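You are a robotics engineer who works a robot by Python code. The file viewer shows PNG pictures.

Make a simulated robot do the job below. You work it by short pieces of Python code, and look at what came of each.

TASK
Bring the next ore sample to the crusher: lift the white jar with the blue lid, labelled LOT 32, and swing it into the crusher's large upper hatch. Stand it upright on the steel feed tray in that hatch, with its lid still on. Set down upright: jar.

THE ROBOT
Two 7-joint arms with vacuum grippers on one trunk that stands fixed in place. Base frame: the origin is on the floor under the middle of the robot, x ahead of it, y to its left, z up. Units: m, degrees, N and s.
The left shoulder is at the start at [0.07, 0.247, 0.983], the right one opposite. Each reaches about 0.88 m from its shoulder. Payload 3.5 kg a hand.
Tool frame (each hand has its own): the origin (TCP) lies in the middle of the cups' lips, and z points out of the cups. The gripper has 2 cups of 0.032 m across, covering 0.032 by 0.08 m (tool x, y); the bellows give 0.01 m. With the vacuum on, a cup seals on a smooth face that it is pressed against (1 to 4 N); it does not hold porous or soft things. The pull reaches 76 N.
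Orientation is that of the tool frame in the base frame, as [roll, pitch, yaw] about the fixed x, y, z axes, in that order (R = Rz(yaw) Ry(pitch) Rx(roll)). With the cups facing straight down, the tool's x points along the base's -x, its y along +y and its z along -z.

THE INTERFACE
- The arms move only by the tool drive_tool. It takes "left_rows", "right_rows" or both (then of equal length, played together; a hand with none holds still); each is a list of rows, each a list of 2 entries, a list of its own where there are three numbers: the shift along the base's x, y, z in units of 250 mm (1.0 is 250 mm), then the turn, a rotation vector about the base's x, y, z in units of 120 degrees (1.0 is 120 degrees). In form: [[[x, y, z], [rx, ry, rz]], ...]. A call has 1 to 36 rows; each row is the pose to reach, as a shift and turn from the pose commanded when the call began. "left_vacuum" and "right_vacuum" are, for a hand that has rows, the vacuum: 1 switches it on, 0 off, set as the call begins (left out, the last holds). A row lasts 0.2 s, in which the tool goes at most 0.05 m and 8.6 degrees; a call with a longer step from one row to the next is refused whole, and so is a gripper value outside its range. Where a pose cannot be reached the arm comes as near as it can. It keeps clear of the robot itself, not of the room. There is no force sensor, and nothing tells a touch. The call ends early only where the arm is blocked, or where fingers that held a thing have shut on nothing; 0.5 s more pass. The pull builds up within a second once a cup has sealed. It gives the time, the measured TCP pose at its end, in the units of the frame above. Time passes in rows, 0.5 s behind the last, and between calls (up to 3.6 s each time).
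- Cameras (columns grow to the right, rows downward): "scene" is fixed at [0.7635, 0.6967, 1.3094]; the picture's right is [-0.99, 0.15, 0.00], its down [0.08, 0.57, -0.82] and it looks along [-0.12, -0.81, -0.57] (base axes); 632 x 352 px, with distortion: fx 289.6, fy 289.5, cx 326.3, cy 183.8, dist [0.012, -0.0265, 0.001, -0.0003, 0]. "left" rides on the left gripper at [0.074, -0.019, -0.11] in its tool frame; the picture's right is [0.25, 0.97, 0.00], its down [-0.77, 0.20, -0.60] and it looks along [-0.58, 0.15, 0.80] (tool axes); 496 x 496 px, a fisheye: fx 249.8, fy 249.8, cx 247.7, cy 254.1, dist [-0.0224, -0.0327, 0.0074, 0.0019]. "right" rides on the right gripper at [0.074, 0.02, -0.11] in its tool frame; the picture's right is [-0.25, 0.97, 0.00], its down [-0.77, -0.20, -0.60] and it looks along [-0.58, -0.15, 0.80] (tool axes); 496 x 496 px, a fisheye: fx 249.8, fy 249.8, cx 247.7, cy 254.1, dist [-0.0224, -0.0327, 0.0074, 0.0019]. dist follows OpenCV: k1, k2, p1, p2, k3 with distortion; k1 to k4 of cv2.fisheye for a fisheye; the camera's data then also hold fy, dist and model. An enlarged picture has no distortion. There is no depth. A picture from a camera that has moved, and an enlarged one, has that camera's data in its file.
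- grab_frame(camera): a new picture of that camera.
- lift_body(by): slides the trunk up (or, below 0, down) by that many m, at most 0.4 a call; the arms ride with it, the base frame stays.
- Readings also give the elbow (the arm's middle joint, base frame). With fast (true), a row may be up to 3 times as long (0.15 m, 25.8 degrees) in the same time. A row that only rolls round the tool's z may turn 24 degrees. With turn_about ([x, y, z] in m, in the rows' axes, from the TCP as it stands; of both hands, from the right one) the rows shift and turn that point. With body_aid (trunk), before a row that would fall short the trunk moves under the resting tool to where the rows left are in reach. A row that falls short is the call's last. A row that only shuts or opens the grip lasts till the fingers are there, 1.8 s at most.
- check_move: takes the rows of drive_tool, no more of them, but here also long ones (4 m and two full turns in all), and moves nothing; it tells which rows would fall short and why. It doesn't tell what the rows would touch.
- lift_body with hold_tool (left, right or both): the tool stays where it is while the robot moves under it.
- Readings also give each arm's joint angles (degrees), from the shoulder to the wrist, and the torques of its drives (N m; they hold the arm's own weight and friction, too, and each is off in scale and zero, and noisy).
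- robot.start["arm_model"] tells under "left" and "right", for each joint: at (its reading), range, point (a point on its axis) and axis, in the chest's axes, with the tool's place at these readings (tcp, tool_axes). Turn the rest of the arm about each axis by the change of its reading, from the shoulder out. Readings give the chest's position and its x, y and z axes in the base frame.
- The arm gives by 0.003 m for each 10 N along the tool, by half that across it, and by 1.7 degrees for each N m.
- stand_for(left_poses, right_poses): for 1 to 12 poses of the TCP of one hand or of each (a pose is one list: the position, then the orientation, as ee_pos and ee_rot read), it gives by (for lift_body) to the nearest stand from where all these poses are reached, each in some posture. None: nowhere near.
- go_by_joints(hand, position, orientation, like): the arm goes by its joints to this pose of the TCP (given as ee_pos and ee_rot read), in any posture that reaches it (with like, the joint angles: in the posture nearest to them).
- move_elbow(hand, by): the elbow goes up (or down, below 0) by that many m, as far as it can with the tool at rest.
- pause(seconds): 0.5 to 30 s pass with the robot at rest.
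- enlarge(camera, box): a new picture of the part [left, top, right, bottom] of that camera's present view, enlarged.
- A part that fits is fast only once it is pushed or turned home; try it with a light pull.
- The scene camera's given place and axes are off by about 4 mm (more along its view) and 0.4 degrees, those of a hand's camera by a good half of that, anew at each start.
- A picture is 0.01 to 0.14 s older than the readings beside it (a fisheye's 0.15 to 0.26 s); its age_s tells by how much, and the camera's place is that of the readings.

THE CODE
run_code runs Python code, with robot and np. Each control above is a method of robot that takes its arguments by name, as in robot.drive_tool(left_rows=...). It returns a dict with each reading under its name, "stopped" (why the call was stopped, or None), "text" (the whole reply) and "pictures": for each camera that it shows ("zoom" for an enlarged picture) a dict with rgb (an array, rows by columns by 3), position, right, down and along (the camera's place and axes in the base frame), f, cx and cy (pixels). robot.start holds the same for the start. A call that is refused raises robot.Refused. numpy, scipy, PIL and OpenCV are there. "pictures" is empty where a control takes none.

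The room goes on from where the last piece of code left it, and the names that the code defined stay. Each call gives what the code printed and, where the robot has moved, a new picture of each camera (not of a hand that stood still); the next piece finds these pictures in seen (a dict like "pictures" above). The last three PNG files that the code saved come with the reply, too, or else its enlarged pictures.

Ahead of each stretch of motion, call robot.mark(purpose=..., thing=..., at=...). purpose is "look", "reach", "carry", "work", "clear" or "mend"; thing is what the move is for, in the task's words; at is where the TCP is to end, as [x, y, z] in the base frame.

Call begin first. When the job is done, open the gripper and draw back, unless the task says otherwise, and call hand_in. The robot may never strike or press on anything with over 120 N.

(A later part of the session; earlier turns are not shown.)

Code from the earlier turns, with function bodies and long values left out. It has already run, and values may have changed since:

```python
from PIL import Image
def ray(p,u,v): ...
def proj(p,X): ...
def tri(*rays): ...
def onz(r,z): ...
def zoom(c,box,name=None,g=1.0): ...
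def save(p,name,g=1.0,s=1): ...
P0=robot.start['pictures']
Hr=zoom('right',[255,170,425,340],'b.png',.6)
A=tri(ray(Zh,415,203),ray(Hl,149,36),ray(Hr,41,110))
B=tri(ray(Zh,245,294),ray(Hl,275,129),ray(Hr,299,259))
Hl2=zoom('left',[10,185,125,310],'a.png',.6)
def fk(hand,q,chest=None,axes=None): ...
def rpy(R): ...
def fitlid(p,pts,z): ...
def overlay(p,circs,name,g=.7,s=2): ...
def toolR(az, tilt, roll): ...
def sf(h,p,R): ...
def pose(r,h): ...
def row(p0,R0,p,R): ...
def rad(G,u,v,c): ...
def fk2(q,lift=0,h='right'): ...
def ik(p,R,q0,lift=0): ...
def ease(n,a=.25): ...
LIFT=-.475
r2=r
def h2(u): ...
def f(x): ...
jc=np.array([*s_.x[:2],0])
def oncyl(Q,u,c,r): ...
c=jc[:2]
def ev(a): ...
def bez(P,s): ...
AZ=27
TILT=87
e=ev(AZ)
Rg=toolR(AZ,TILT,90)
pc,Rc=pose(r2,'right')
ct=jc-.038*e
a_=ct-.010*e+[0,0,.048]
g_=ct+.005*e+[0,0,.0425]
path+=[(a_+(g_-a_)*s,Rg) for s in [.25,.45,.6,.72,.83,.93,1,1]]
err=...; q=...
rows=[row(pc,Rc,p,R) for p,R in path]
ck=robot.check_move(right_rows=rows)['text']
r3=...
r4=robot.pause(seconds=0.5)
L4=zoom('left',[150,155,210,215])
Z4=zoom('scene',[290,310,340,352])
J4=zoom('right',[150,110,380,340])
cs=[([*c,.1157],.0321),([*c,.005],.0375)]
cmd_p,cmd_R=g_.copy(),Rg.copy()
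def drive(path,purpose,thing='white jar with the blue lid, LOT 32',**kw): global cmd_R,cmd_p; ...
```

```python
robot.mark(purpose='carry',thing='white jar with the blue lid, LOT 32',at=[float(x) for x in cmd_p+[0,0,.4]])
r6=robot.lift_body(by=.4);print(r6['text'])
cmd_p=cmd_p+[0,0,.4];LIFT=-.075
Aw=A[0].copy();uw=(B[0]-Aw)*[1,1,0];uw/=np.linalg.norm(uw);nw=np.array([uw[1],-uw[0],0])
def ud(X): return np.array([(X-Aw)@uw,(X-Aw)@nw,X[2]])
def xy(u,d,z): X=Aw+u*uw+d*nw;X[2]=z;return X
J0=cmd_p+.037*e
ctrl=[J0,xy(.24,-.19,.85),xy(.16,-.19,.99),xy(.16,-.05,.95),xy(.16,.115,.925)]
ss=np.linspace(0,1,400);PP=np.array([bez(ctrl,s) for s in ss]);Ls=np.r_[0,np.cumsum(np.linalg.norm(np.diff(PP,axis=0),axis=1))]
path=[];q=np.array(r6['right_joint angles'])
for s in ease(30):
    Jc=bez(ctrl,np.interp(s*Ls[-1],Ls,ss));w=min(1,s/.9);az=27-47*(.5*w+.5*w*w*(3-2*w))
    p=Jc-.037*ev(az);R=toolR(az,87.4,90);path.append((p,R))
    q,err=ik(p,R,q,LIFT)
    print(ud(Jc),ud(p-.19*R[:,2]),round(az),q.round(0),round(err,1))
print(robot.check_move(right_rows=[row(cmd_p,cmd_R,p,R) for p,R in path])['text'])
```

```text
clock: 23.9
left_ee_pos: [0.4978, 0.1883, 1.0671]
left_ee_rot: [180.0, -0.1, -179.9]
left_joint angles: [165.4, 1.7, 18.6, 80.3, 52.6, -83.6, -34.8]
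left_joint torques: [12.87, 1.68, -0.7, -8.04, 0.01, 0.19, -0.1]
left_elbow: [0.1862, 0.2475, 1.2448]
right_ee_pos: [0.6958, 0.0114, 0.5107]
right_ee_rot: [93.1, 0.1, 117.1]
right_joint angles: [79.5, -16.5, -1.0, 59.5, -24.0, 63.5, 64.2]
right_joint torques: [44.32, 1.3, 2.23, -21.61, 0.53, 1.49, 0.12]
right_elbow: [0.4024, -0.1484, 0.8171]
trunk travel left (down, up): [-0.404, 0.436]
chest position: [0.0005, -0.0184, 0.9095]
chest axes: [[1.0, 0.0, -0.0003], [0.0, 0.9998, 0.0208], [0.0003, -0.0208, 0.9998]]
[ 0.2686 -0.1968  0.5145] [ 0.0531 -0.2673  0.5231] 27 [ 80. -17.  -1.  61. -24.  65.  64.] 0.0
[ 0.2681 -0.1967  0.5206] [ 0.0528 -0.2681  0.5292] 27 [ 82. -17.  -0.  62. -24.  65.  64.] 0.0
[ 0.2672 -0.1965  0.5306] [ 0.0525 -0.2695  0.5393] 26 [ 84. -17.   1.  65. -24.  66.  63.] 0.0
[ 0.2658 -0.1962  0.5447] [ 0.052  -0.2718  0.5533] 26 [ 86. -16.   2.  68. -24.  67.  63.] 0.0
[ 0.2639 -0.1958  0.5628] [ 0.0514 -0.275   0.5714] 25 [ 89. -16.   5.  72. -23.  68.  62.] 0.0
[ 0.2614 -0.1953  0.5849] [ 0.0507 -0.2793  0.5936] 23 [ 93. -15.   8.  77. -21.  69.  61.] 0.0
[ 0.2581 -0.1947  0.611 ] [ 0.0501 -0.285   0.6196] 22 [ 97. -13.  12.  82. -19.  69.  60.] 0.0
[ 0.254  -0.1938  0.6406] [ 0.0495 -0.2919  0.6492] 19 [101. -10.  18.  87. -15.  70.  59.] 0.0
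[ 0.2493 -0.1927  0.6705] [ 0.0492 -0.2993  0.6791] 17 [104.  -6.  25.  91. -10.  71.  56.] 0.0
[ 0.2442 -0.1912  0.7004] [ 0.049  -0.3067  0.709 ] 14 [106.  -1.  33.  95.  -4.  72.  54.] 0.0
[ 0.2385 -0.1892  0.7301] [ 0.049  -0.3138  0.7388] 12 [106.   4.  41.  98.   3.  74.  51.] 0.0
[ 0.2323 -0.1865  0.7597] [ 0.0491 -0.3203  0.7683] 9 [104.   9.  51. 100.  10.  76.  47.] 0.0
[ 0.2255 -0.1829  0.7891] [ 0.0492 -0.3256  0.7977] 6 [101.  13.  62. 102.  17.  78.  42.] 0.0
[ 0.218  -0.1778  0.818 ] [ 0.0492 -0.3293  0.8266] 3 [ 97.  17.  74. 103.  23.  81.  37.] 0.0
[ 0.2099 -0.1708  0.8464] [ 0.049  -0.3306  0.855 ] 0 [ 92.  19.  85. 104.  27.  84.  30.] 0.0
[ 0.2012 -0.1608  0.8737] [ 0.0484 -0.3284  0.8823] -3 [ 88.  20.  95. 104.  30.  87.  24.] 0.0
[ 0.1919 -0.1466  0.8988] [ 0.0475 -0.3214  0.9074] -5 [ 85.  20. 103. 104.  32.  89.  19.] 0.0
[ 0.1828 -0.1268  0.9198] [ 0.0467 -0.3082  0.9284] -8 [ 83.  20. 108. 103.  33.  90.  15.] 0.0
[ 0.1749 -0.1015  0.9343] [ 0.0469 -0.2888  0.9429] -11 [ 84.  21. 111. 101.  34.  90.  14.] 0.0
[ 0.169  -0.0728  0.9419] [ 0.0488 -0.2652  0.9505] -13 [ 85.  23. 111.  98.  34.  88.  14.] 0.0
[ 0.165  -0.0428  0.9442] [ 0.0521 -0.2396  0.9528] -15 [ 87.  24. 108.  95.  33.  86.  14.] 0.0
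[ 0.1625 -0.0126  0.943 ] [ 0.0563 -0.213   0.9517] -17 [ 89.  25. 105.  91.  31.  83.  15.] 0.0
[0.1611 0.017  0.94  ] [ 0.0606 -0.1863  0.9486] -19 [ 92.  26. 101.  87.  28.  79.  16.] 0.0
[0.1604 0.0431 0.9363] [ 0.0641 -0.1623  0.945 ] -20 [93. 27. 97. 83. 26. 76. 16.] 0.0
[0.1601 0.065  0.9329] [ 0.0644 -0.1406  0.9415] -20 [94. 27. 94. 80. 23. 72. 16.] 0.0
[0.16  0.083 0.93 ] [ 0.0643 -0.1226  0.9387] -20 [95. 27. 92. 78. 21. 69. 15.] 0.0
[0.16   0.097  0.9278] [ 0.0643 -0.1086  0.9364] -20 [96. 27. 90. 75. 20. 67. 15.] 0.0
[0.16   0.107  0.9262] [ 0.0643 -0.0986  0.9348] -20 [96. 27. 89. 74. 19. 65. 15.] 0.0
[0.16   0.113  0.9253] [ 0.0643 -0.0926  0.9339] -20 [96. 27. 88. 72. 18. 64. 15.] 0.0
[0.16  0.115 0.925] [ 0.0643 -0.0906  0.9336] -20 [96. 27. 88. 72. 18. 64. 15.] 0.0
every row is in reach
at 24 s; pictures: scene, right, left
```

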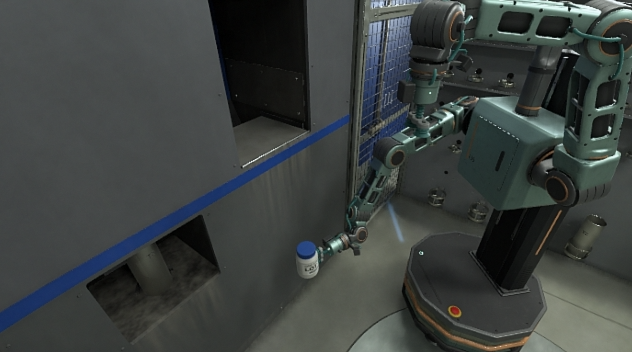

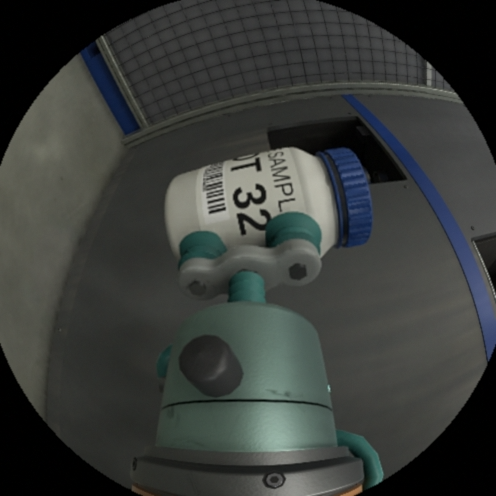

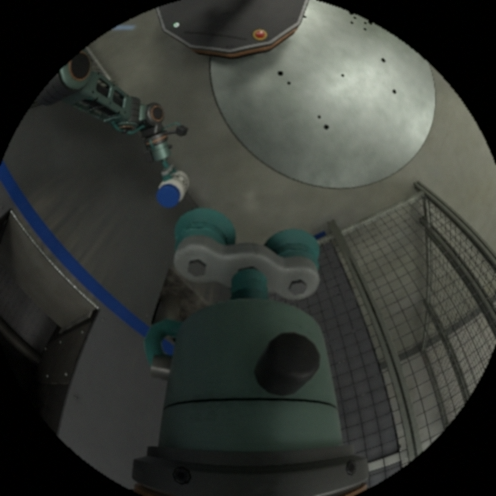

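```python
print('post',onz(ray(P0['scene'],348,246),0))
r7=drive(path,'carry',thing="jar onto the steel feed tray in the crusher's upper hatch")
J7=zoom('right',[90,60,390,360]);save(J7,'a.png',.6,2)
Z7=zoom('scene',[215,75,335,175]);save(Z7,'b.png',.6,2)
L7=zoom('left',[0,190,110,350]);save(L7,'c.png',.6,2)
```

```text
post [ 0.453  -0.4912  0.    ]
clock: 30.3
right_ee_pos: [0.8368, -0.2574, 0.9261]
right_ee_rot: [92.6, 0.4, 70.0]
right_joint angles: [97.2, 26.9, 86.1, 71.6, 19.1, 63.1, 17.2]
right_joint torques: [22.57, 25.67, 5.34, -22.32, -1.25, 2.32, 0.21]
right_elbow: [0.3977, -0.3823, 0.9474]
right joints allow a turn about the tool's z of: [250.0, -260.0]
trunk travel left (down, up): [-0.404, 0.436]
chest position: [-0.0006, -0.02, 0.9122]
chest axes: [[1.0, 0.0, -0.0001], [0.0, 0.9998, 0.0205], [0.0001, -0.0205, 0.9998]] 
cmd [ 0.8373 -0.2556  0.925 ] [92.6 -0.  70. ]
at 30 s; pictures: scene, right, a.png, b.png, c.png
```

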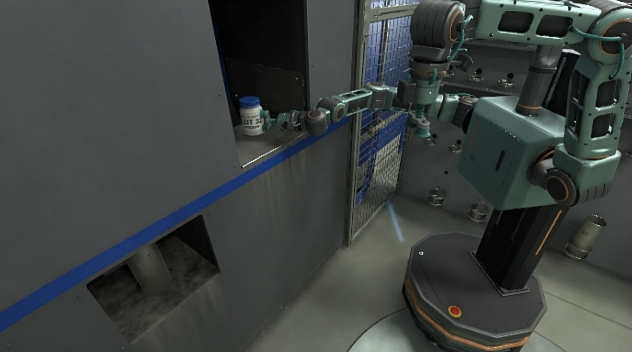

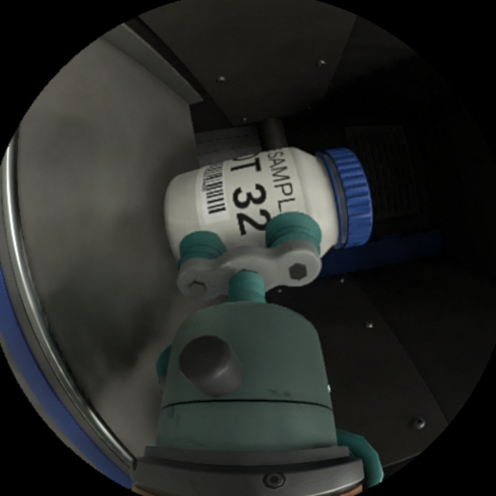

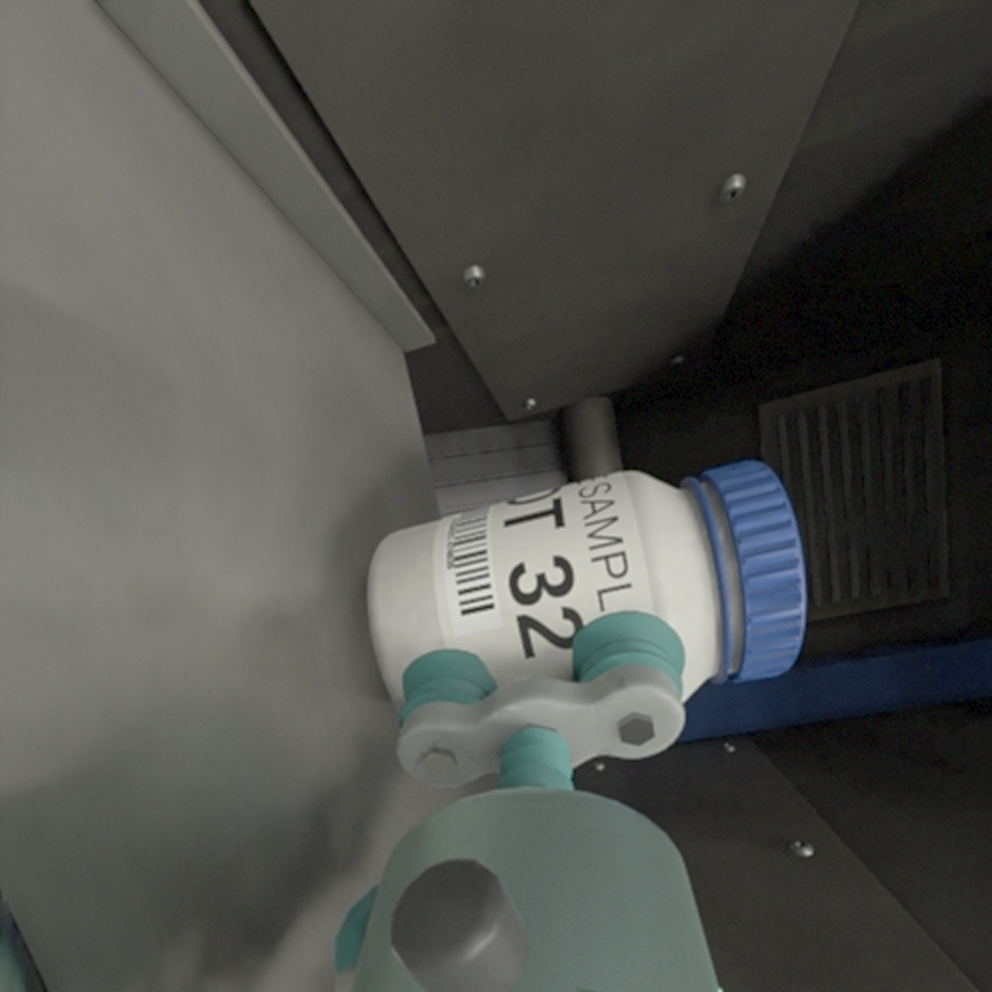

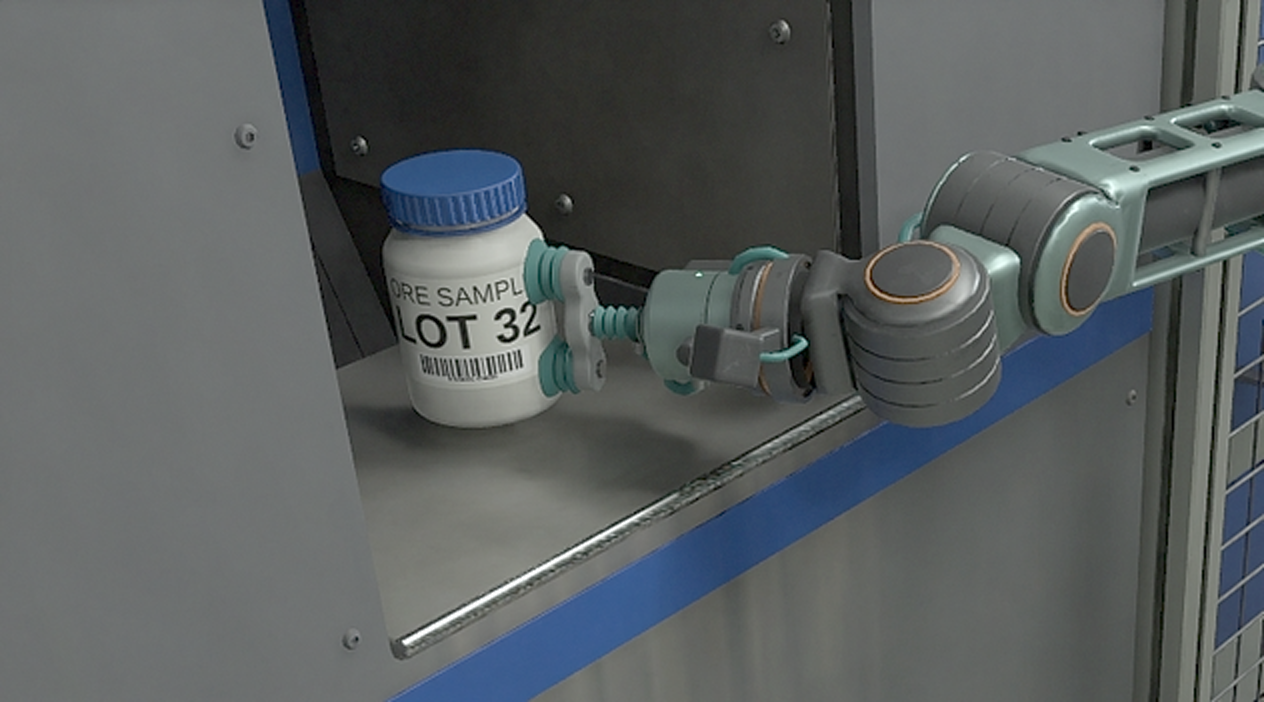

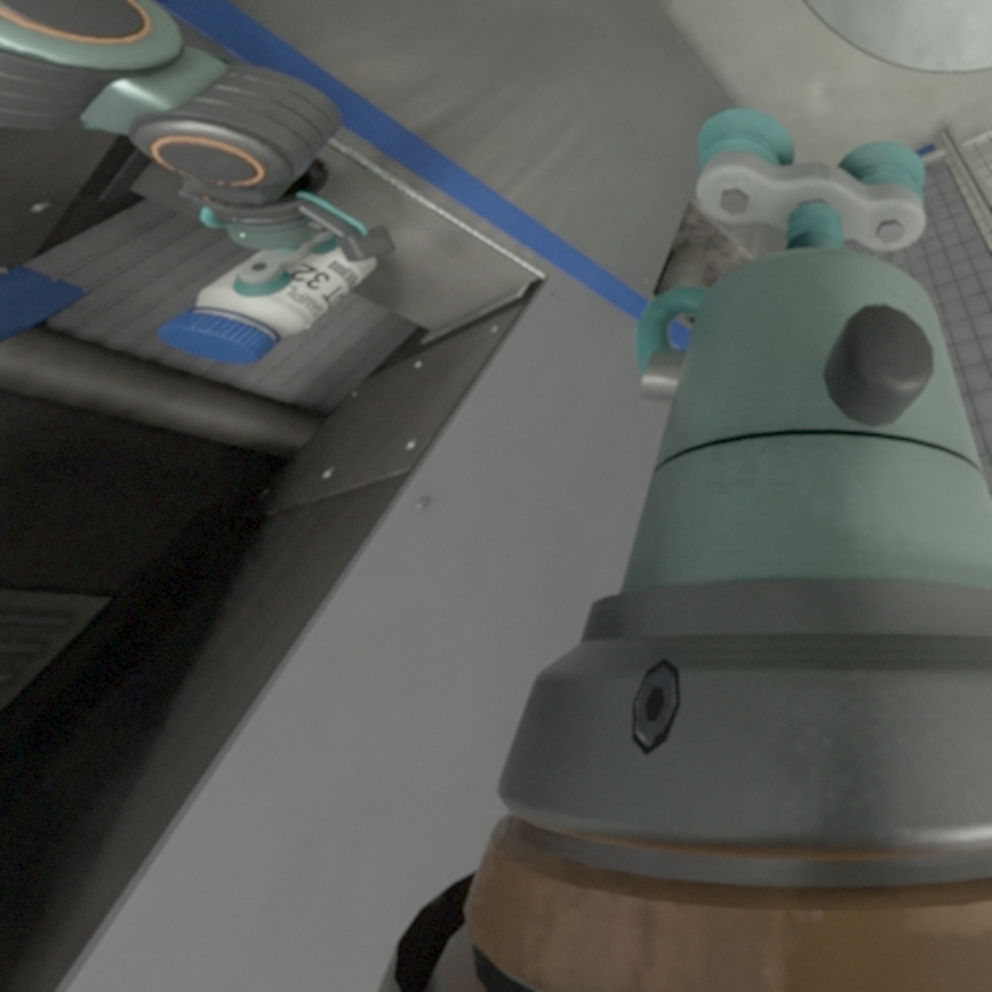

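```python
Dl=tri(ray(J7,*h2((404,351))),ray(Hl2,328,398));print('back left',Dl,ud(Dl[0]))
Dl=tri(ray(J7,*h2((404,351))),ray(Hr,135,394));print('back left',Dl,ud(Dl[0]))
Gq=zoom('right',[60,10,170,90]);save(Gq,'a.png',.6,2)
for uu in [.31,.315,.32]:
    out=[]
    for u in [(404,351),(250,172),(99,0)]:
        o,d=ray(J7,*h2(u));X=o+d*(uu-(o-Aw)@uw)/(d@uw);out.append(ud(X))
    print(out)
for a,b in [((474,275),(282,333)),((531,404),(165,423)),((734,186),(348,442))]:
    t_=tri(ray(J7,*h2(a)),ray(Hr,*b));print('bolt',ud(t_[0]),t_[1])
p,R=pose(r7,'right');jc7=p+.0375*ev(-20);jc7[2]=0
print([rad(J7,*h2(u),jc7) for u in [(410,529),(620,471)]],oncyl(J7,h2((369,600)),jc7,.034))
p4,R4=pose(r4,'right');jc4=p4+.0375*ev(26.8);jc4[2]=0
print([rad(J4,*h2(u),jc4) for u in [(170,359),(560,258)]],oncyl(J4,h2((112,470)),jc4,.034))
print('tcp',p[2],p4[2])
overlay(Z7,[([*jc7[:2],p[2]+.070],.0321),([*jc7[:2],p[2]-.041],.0375)],'b.png')
```

```text
back left (array([ 1.0832, -0.2572,  0.8551]), [0.0007159238511415646, 0.0007159238511415519]) [0.317  0.2566 0.8551]
back left (array([ 1.091 , -0.2571,  0.8543]), [0.002643004614092806, 0.0026430046140930624]) [0.3225 0.262  0.8543]
[array([0.31  , 0.2416, 0.8591]), array([0.31  , 0.1208, 0.8611]), array([0.31  , 0.0745, 0.8613])]
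[array([0.315 , 0.2516, 0.856 ]), array([0.315 , 0.1266, 0.8581]), array([0.315 , 0.0788, 0.8583])]
[array([0.32  , 0.2616, 0.8529]), array([0.32  , 0.1324, 0.8551]), array([0.32  , 0.083 , 0.8553])]
bolt [0.2379 0.0361 0.9541] [0.0280278435619183, 0.028027843561918384]
bolt [0.267  0.1986 0.9401] [0.020270915010450377, 0.0202709150104505]
bolt [0.2754 0.071  1.0224] [0.04715004666433375, 0.047150046664333825]
[(0.03650758657725411, 0.88815089507052), (0.03793643244997406, 0.9570201415330175)] [ 0.8614 -0.2379  0.8798]
[(0.036969904798652906, 0.006284177826594781), (0.03716832315110782, 0.0786012705225084)] [0.7176 0.0543 0.0004]
tcp 0.9261 0.0446
at 30 s; pictures: a.png, b.png
```

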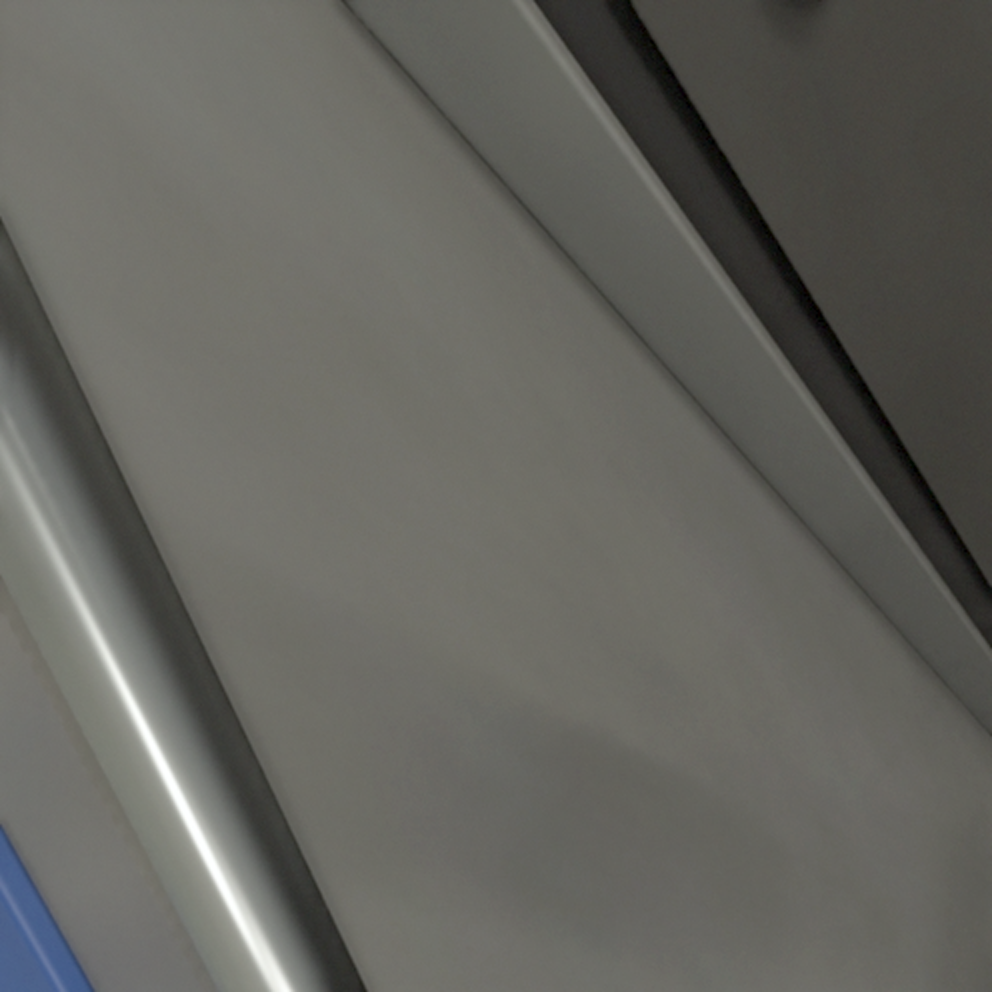

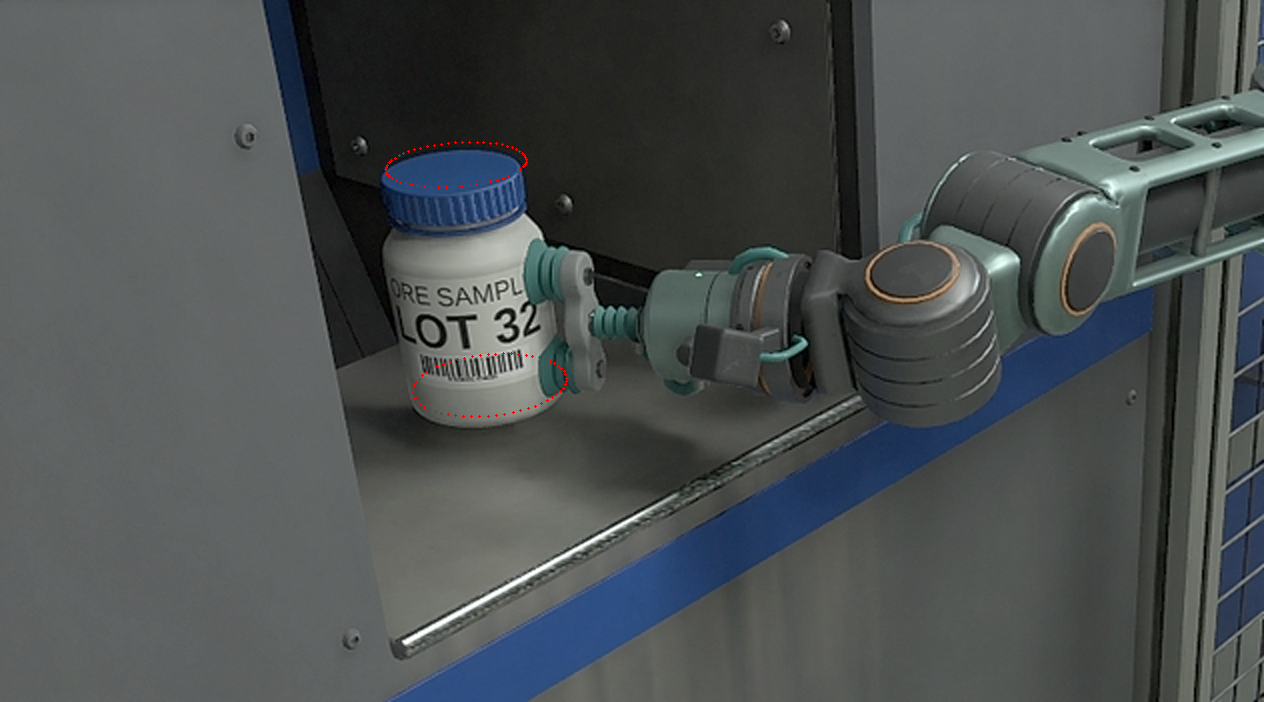

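```python
Ja=zoom('right',[150,110,380,340])
b=cmd_p.copy()
r8=drive([(b-[0,0,dz],toolR(-20,87.7,90)) for dz in [.003,.009,.015,.0195,.0225,.0245,.026]],'carry',thing="jar onto the steel feed tray in the crusher's upper hatch")
J8=zoom('right',[150,110,380,340]);Image.fromarray(np.hstack([Ja['rgb'],J8['rgb']])).save('a.png')
Z8=zoom('scene',[230,95,300,150]);save(Z8,'b.png',.6,2)
```

```text
clock: 31.7
right_ee_pos: [0.8371, -0.2562, 0.9019]
right_ee_rot: [91.7, 0.0, 70.1]
right_joint angles: [96.5, 27.0, 81.8, 72.4, 14.4, 63.7, 17.9]
right_joint torques: [19.48, 26.3, 4.16, -21.74, 0.02, 1.92, 0.35]
right_elbow: [0.4026, -0.3829, 0.9405]
right joints allow a turn about the tool's z of: [250.0, -250.0]
trunk travel left (down, up): [-0.404, 0.436]
chest position: [-0.001, -0.0198, 0.9123]
chest axes: [[1.0, -0.0001, 0.0004], [0.0001, 0.9998, 0.0203], [-0.0004, -0.0203, 0.9998]] 
cmd [ 0.8373 -0.2556  0.899 ] [92.3  0.  70. ]
at 32 s; pictures: scene, right, a.png, b.png
```

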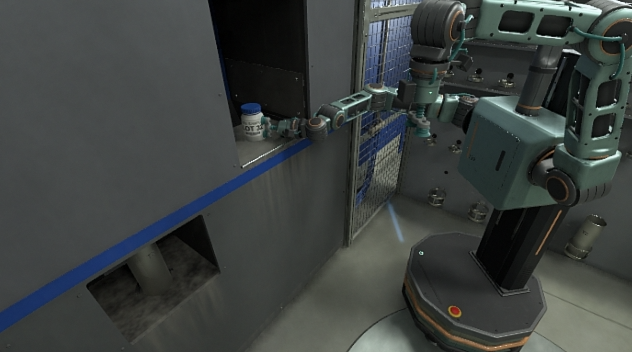

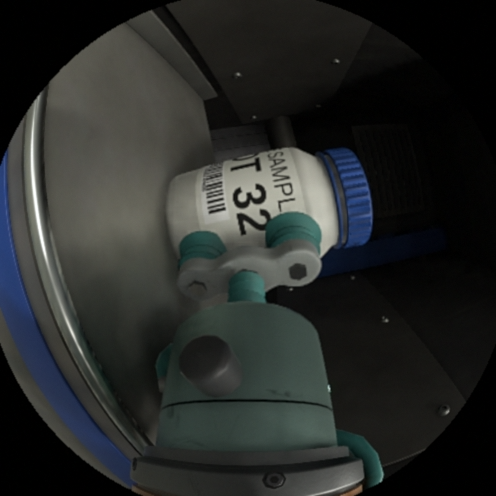

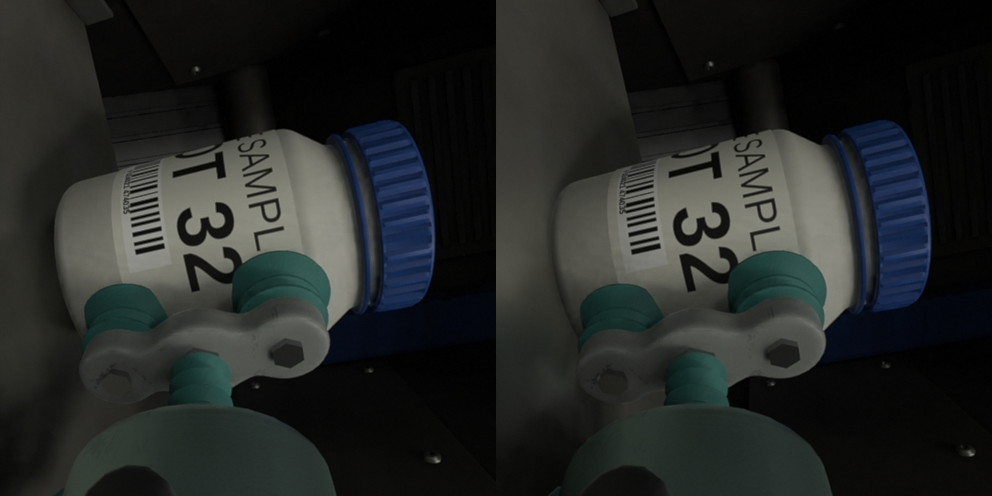

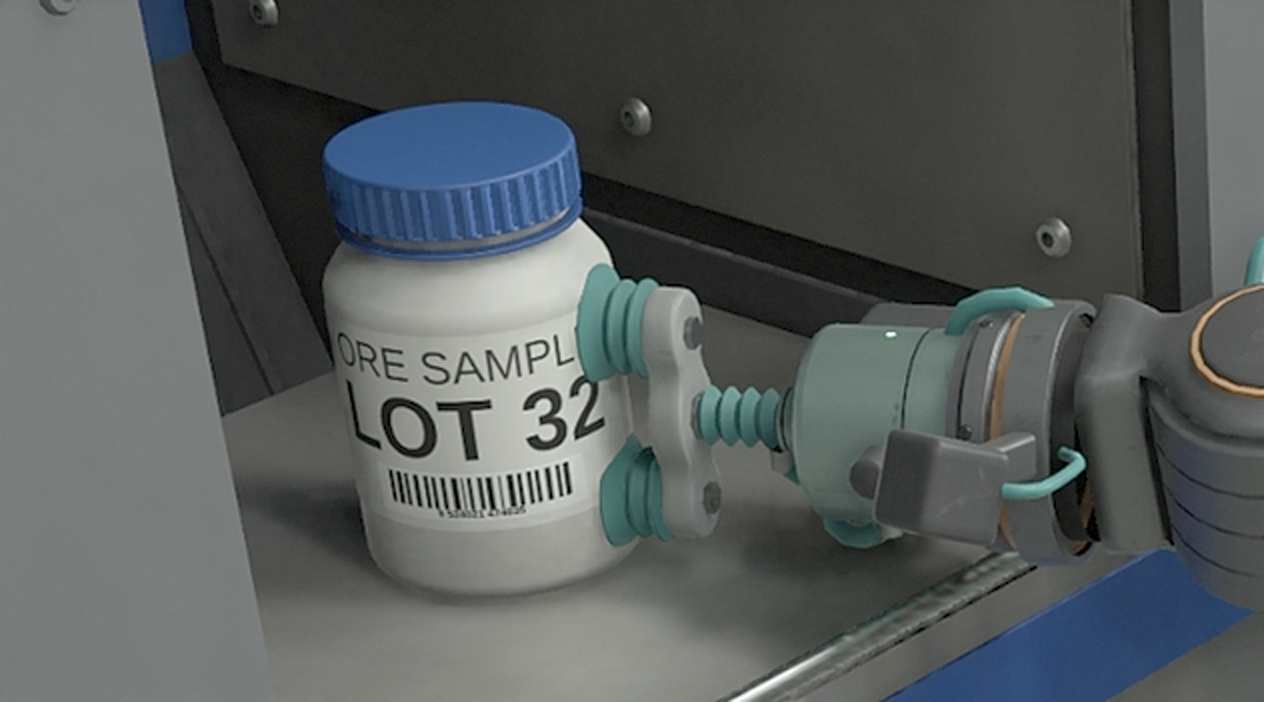

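```python
b=cmd_p+[0,0,.002];Rr=cmd_R;e2=ev(-20)
end=b-.11*e2-.11*nw+[0,0,.04]
path=[(b,Rr)]*4+[(bez([b,b-.09*e2+[0,0,.008],end],s),Rr) for s in ease(12,.45)]
r9=drive(path,'clear',right_vacuum=0)
Z9=zoom('scene',[215,75,335,175]);save(Z9,'a.png',.6,2)
J9=zoom('right',[120,110,340,330]);save(J9,'b.png',.6,2)
print(ud(np.array(r9['right_ee_pos'])))
```

```text
clock: 35.4
right_ee_pos: [0.6562, -0.1411, 0.94]
right_ee_rot: [92.2, 0.3, 70.1]
right_joint angles: [78.4, 23.3, 116.5, 108.3, 31.4, 103.2, 6.8]
right_joint torques: [20.06, 0.86, 8.56, 1.9, -1.06, 0.25, 0.01]
right_elbow: [0.4036, -0.3598, 0.8562]
right joints allow a turn about the tool's z of: [150.0, -160.0]
trunk travel left (down, up): [-0.404, 0.436]
chest position: [-0.0005, -0.0201, 0.9122]
chest axes: [[1.0, -0.0001, -0.0002], [0.0001, 0.9998, 0.0206], [0.0002, -0.0206, 0.9998]] 
cmd [ 0.6561 -0.1402  0.941 ] [92.3  0.  70. ]
[ 0.0974 -0.1276  0.94  ]
at 35 s; pictures: scene, right, a.png, b.png
```

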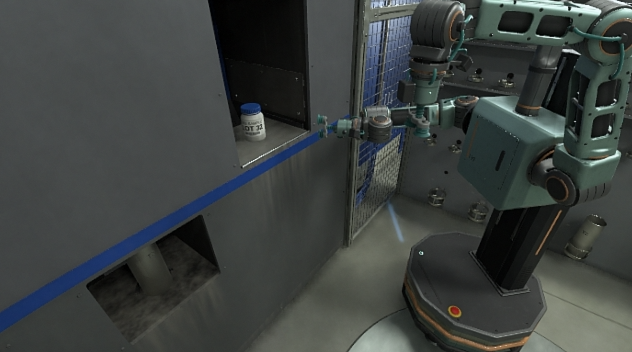

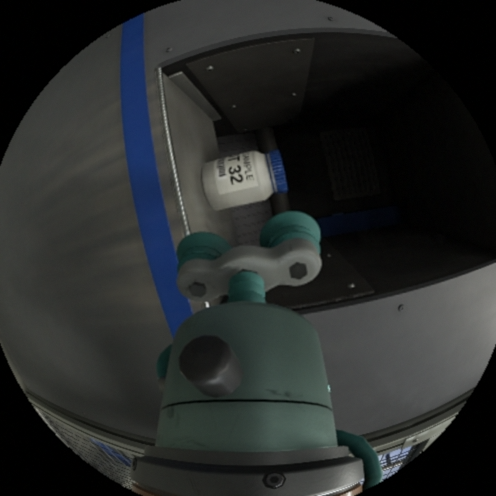

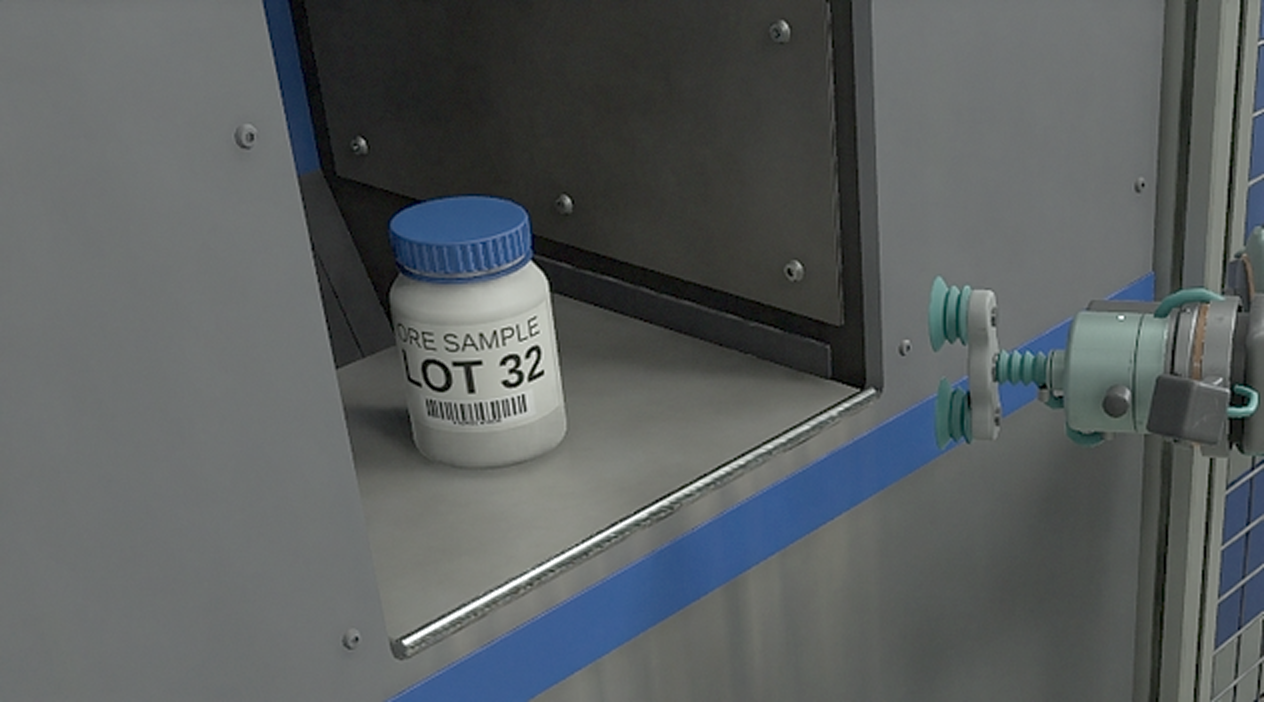

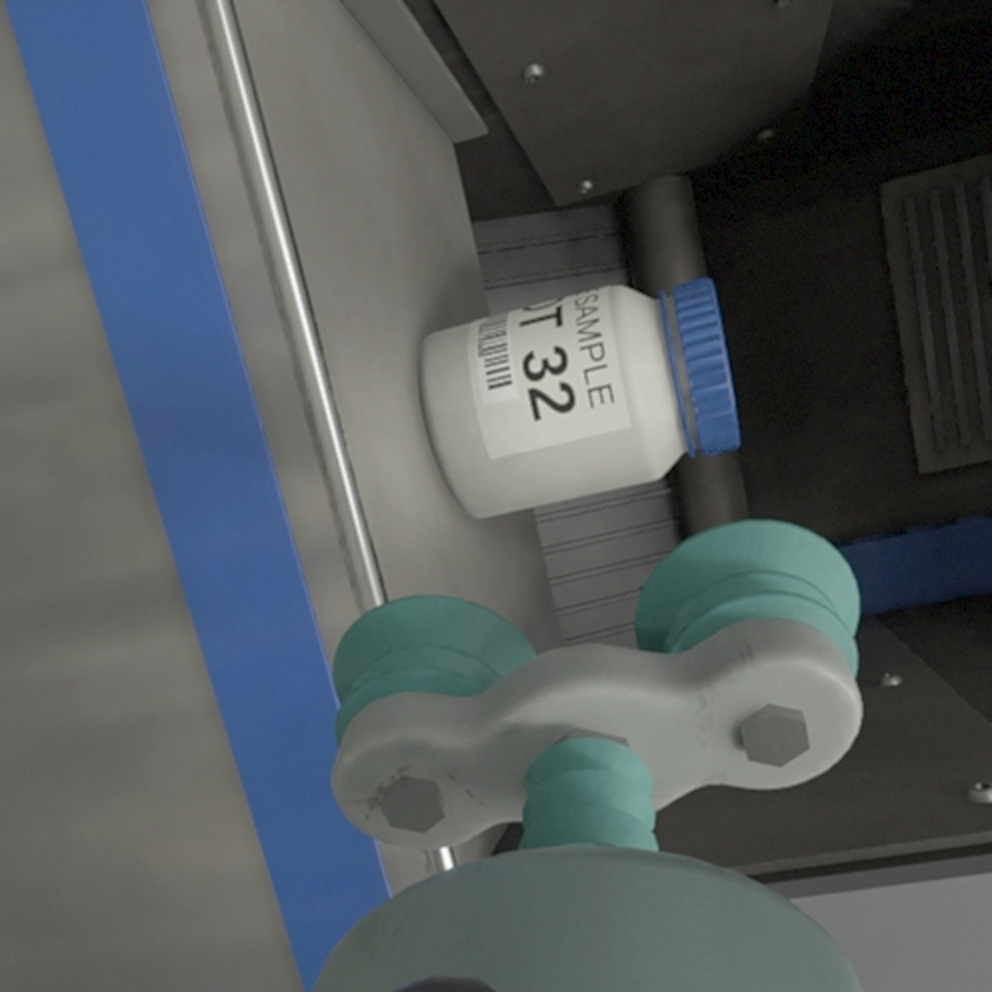

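Request:
hand_in()

```text
Handed in.
```

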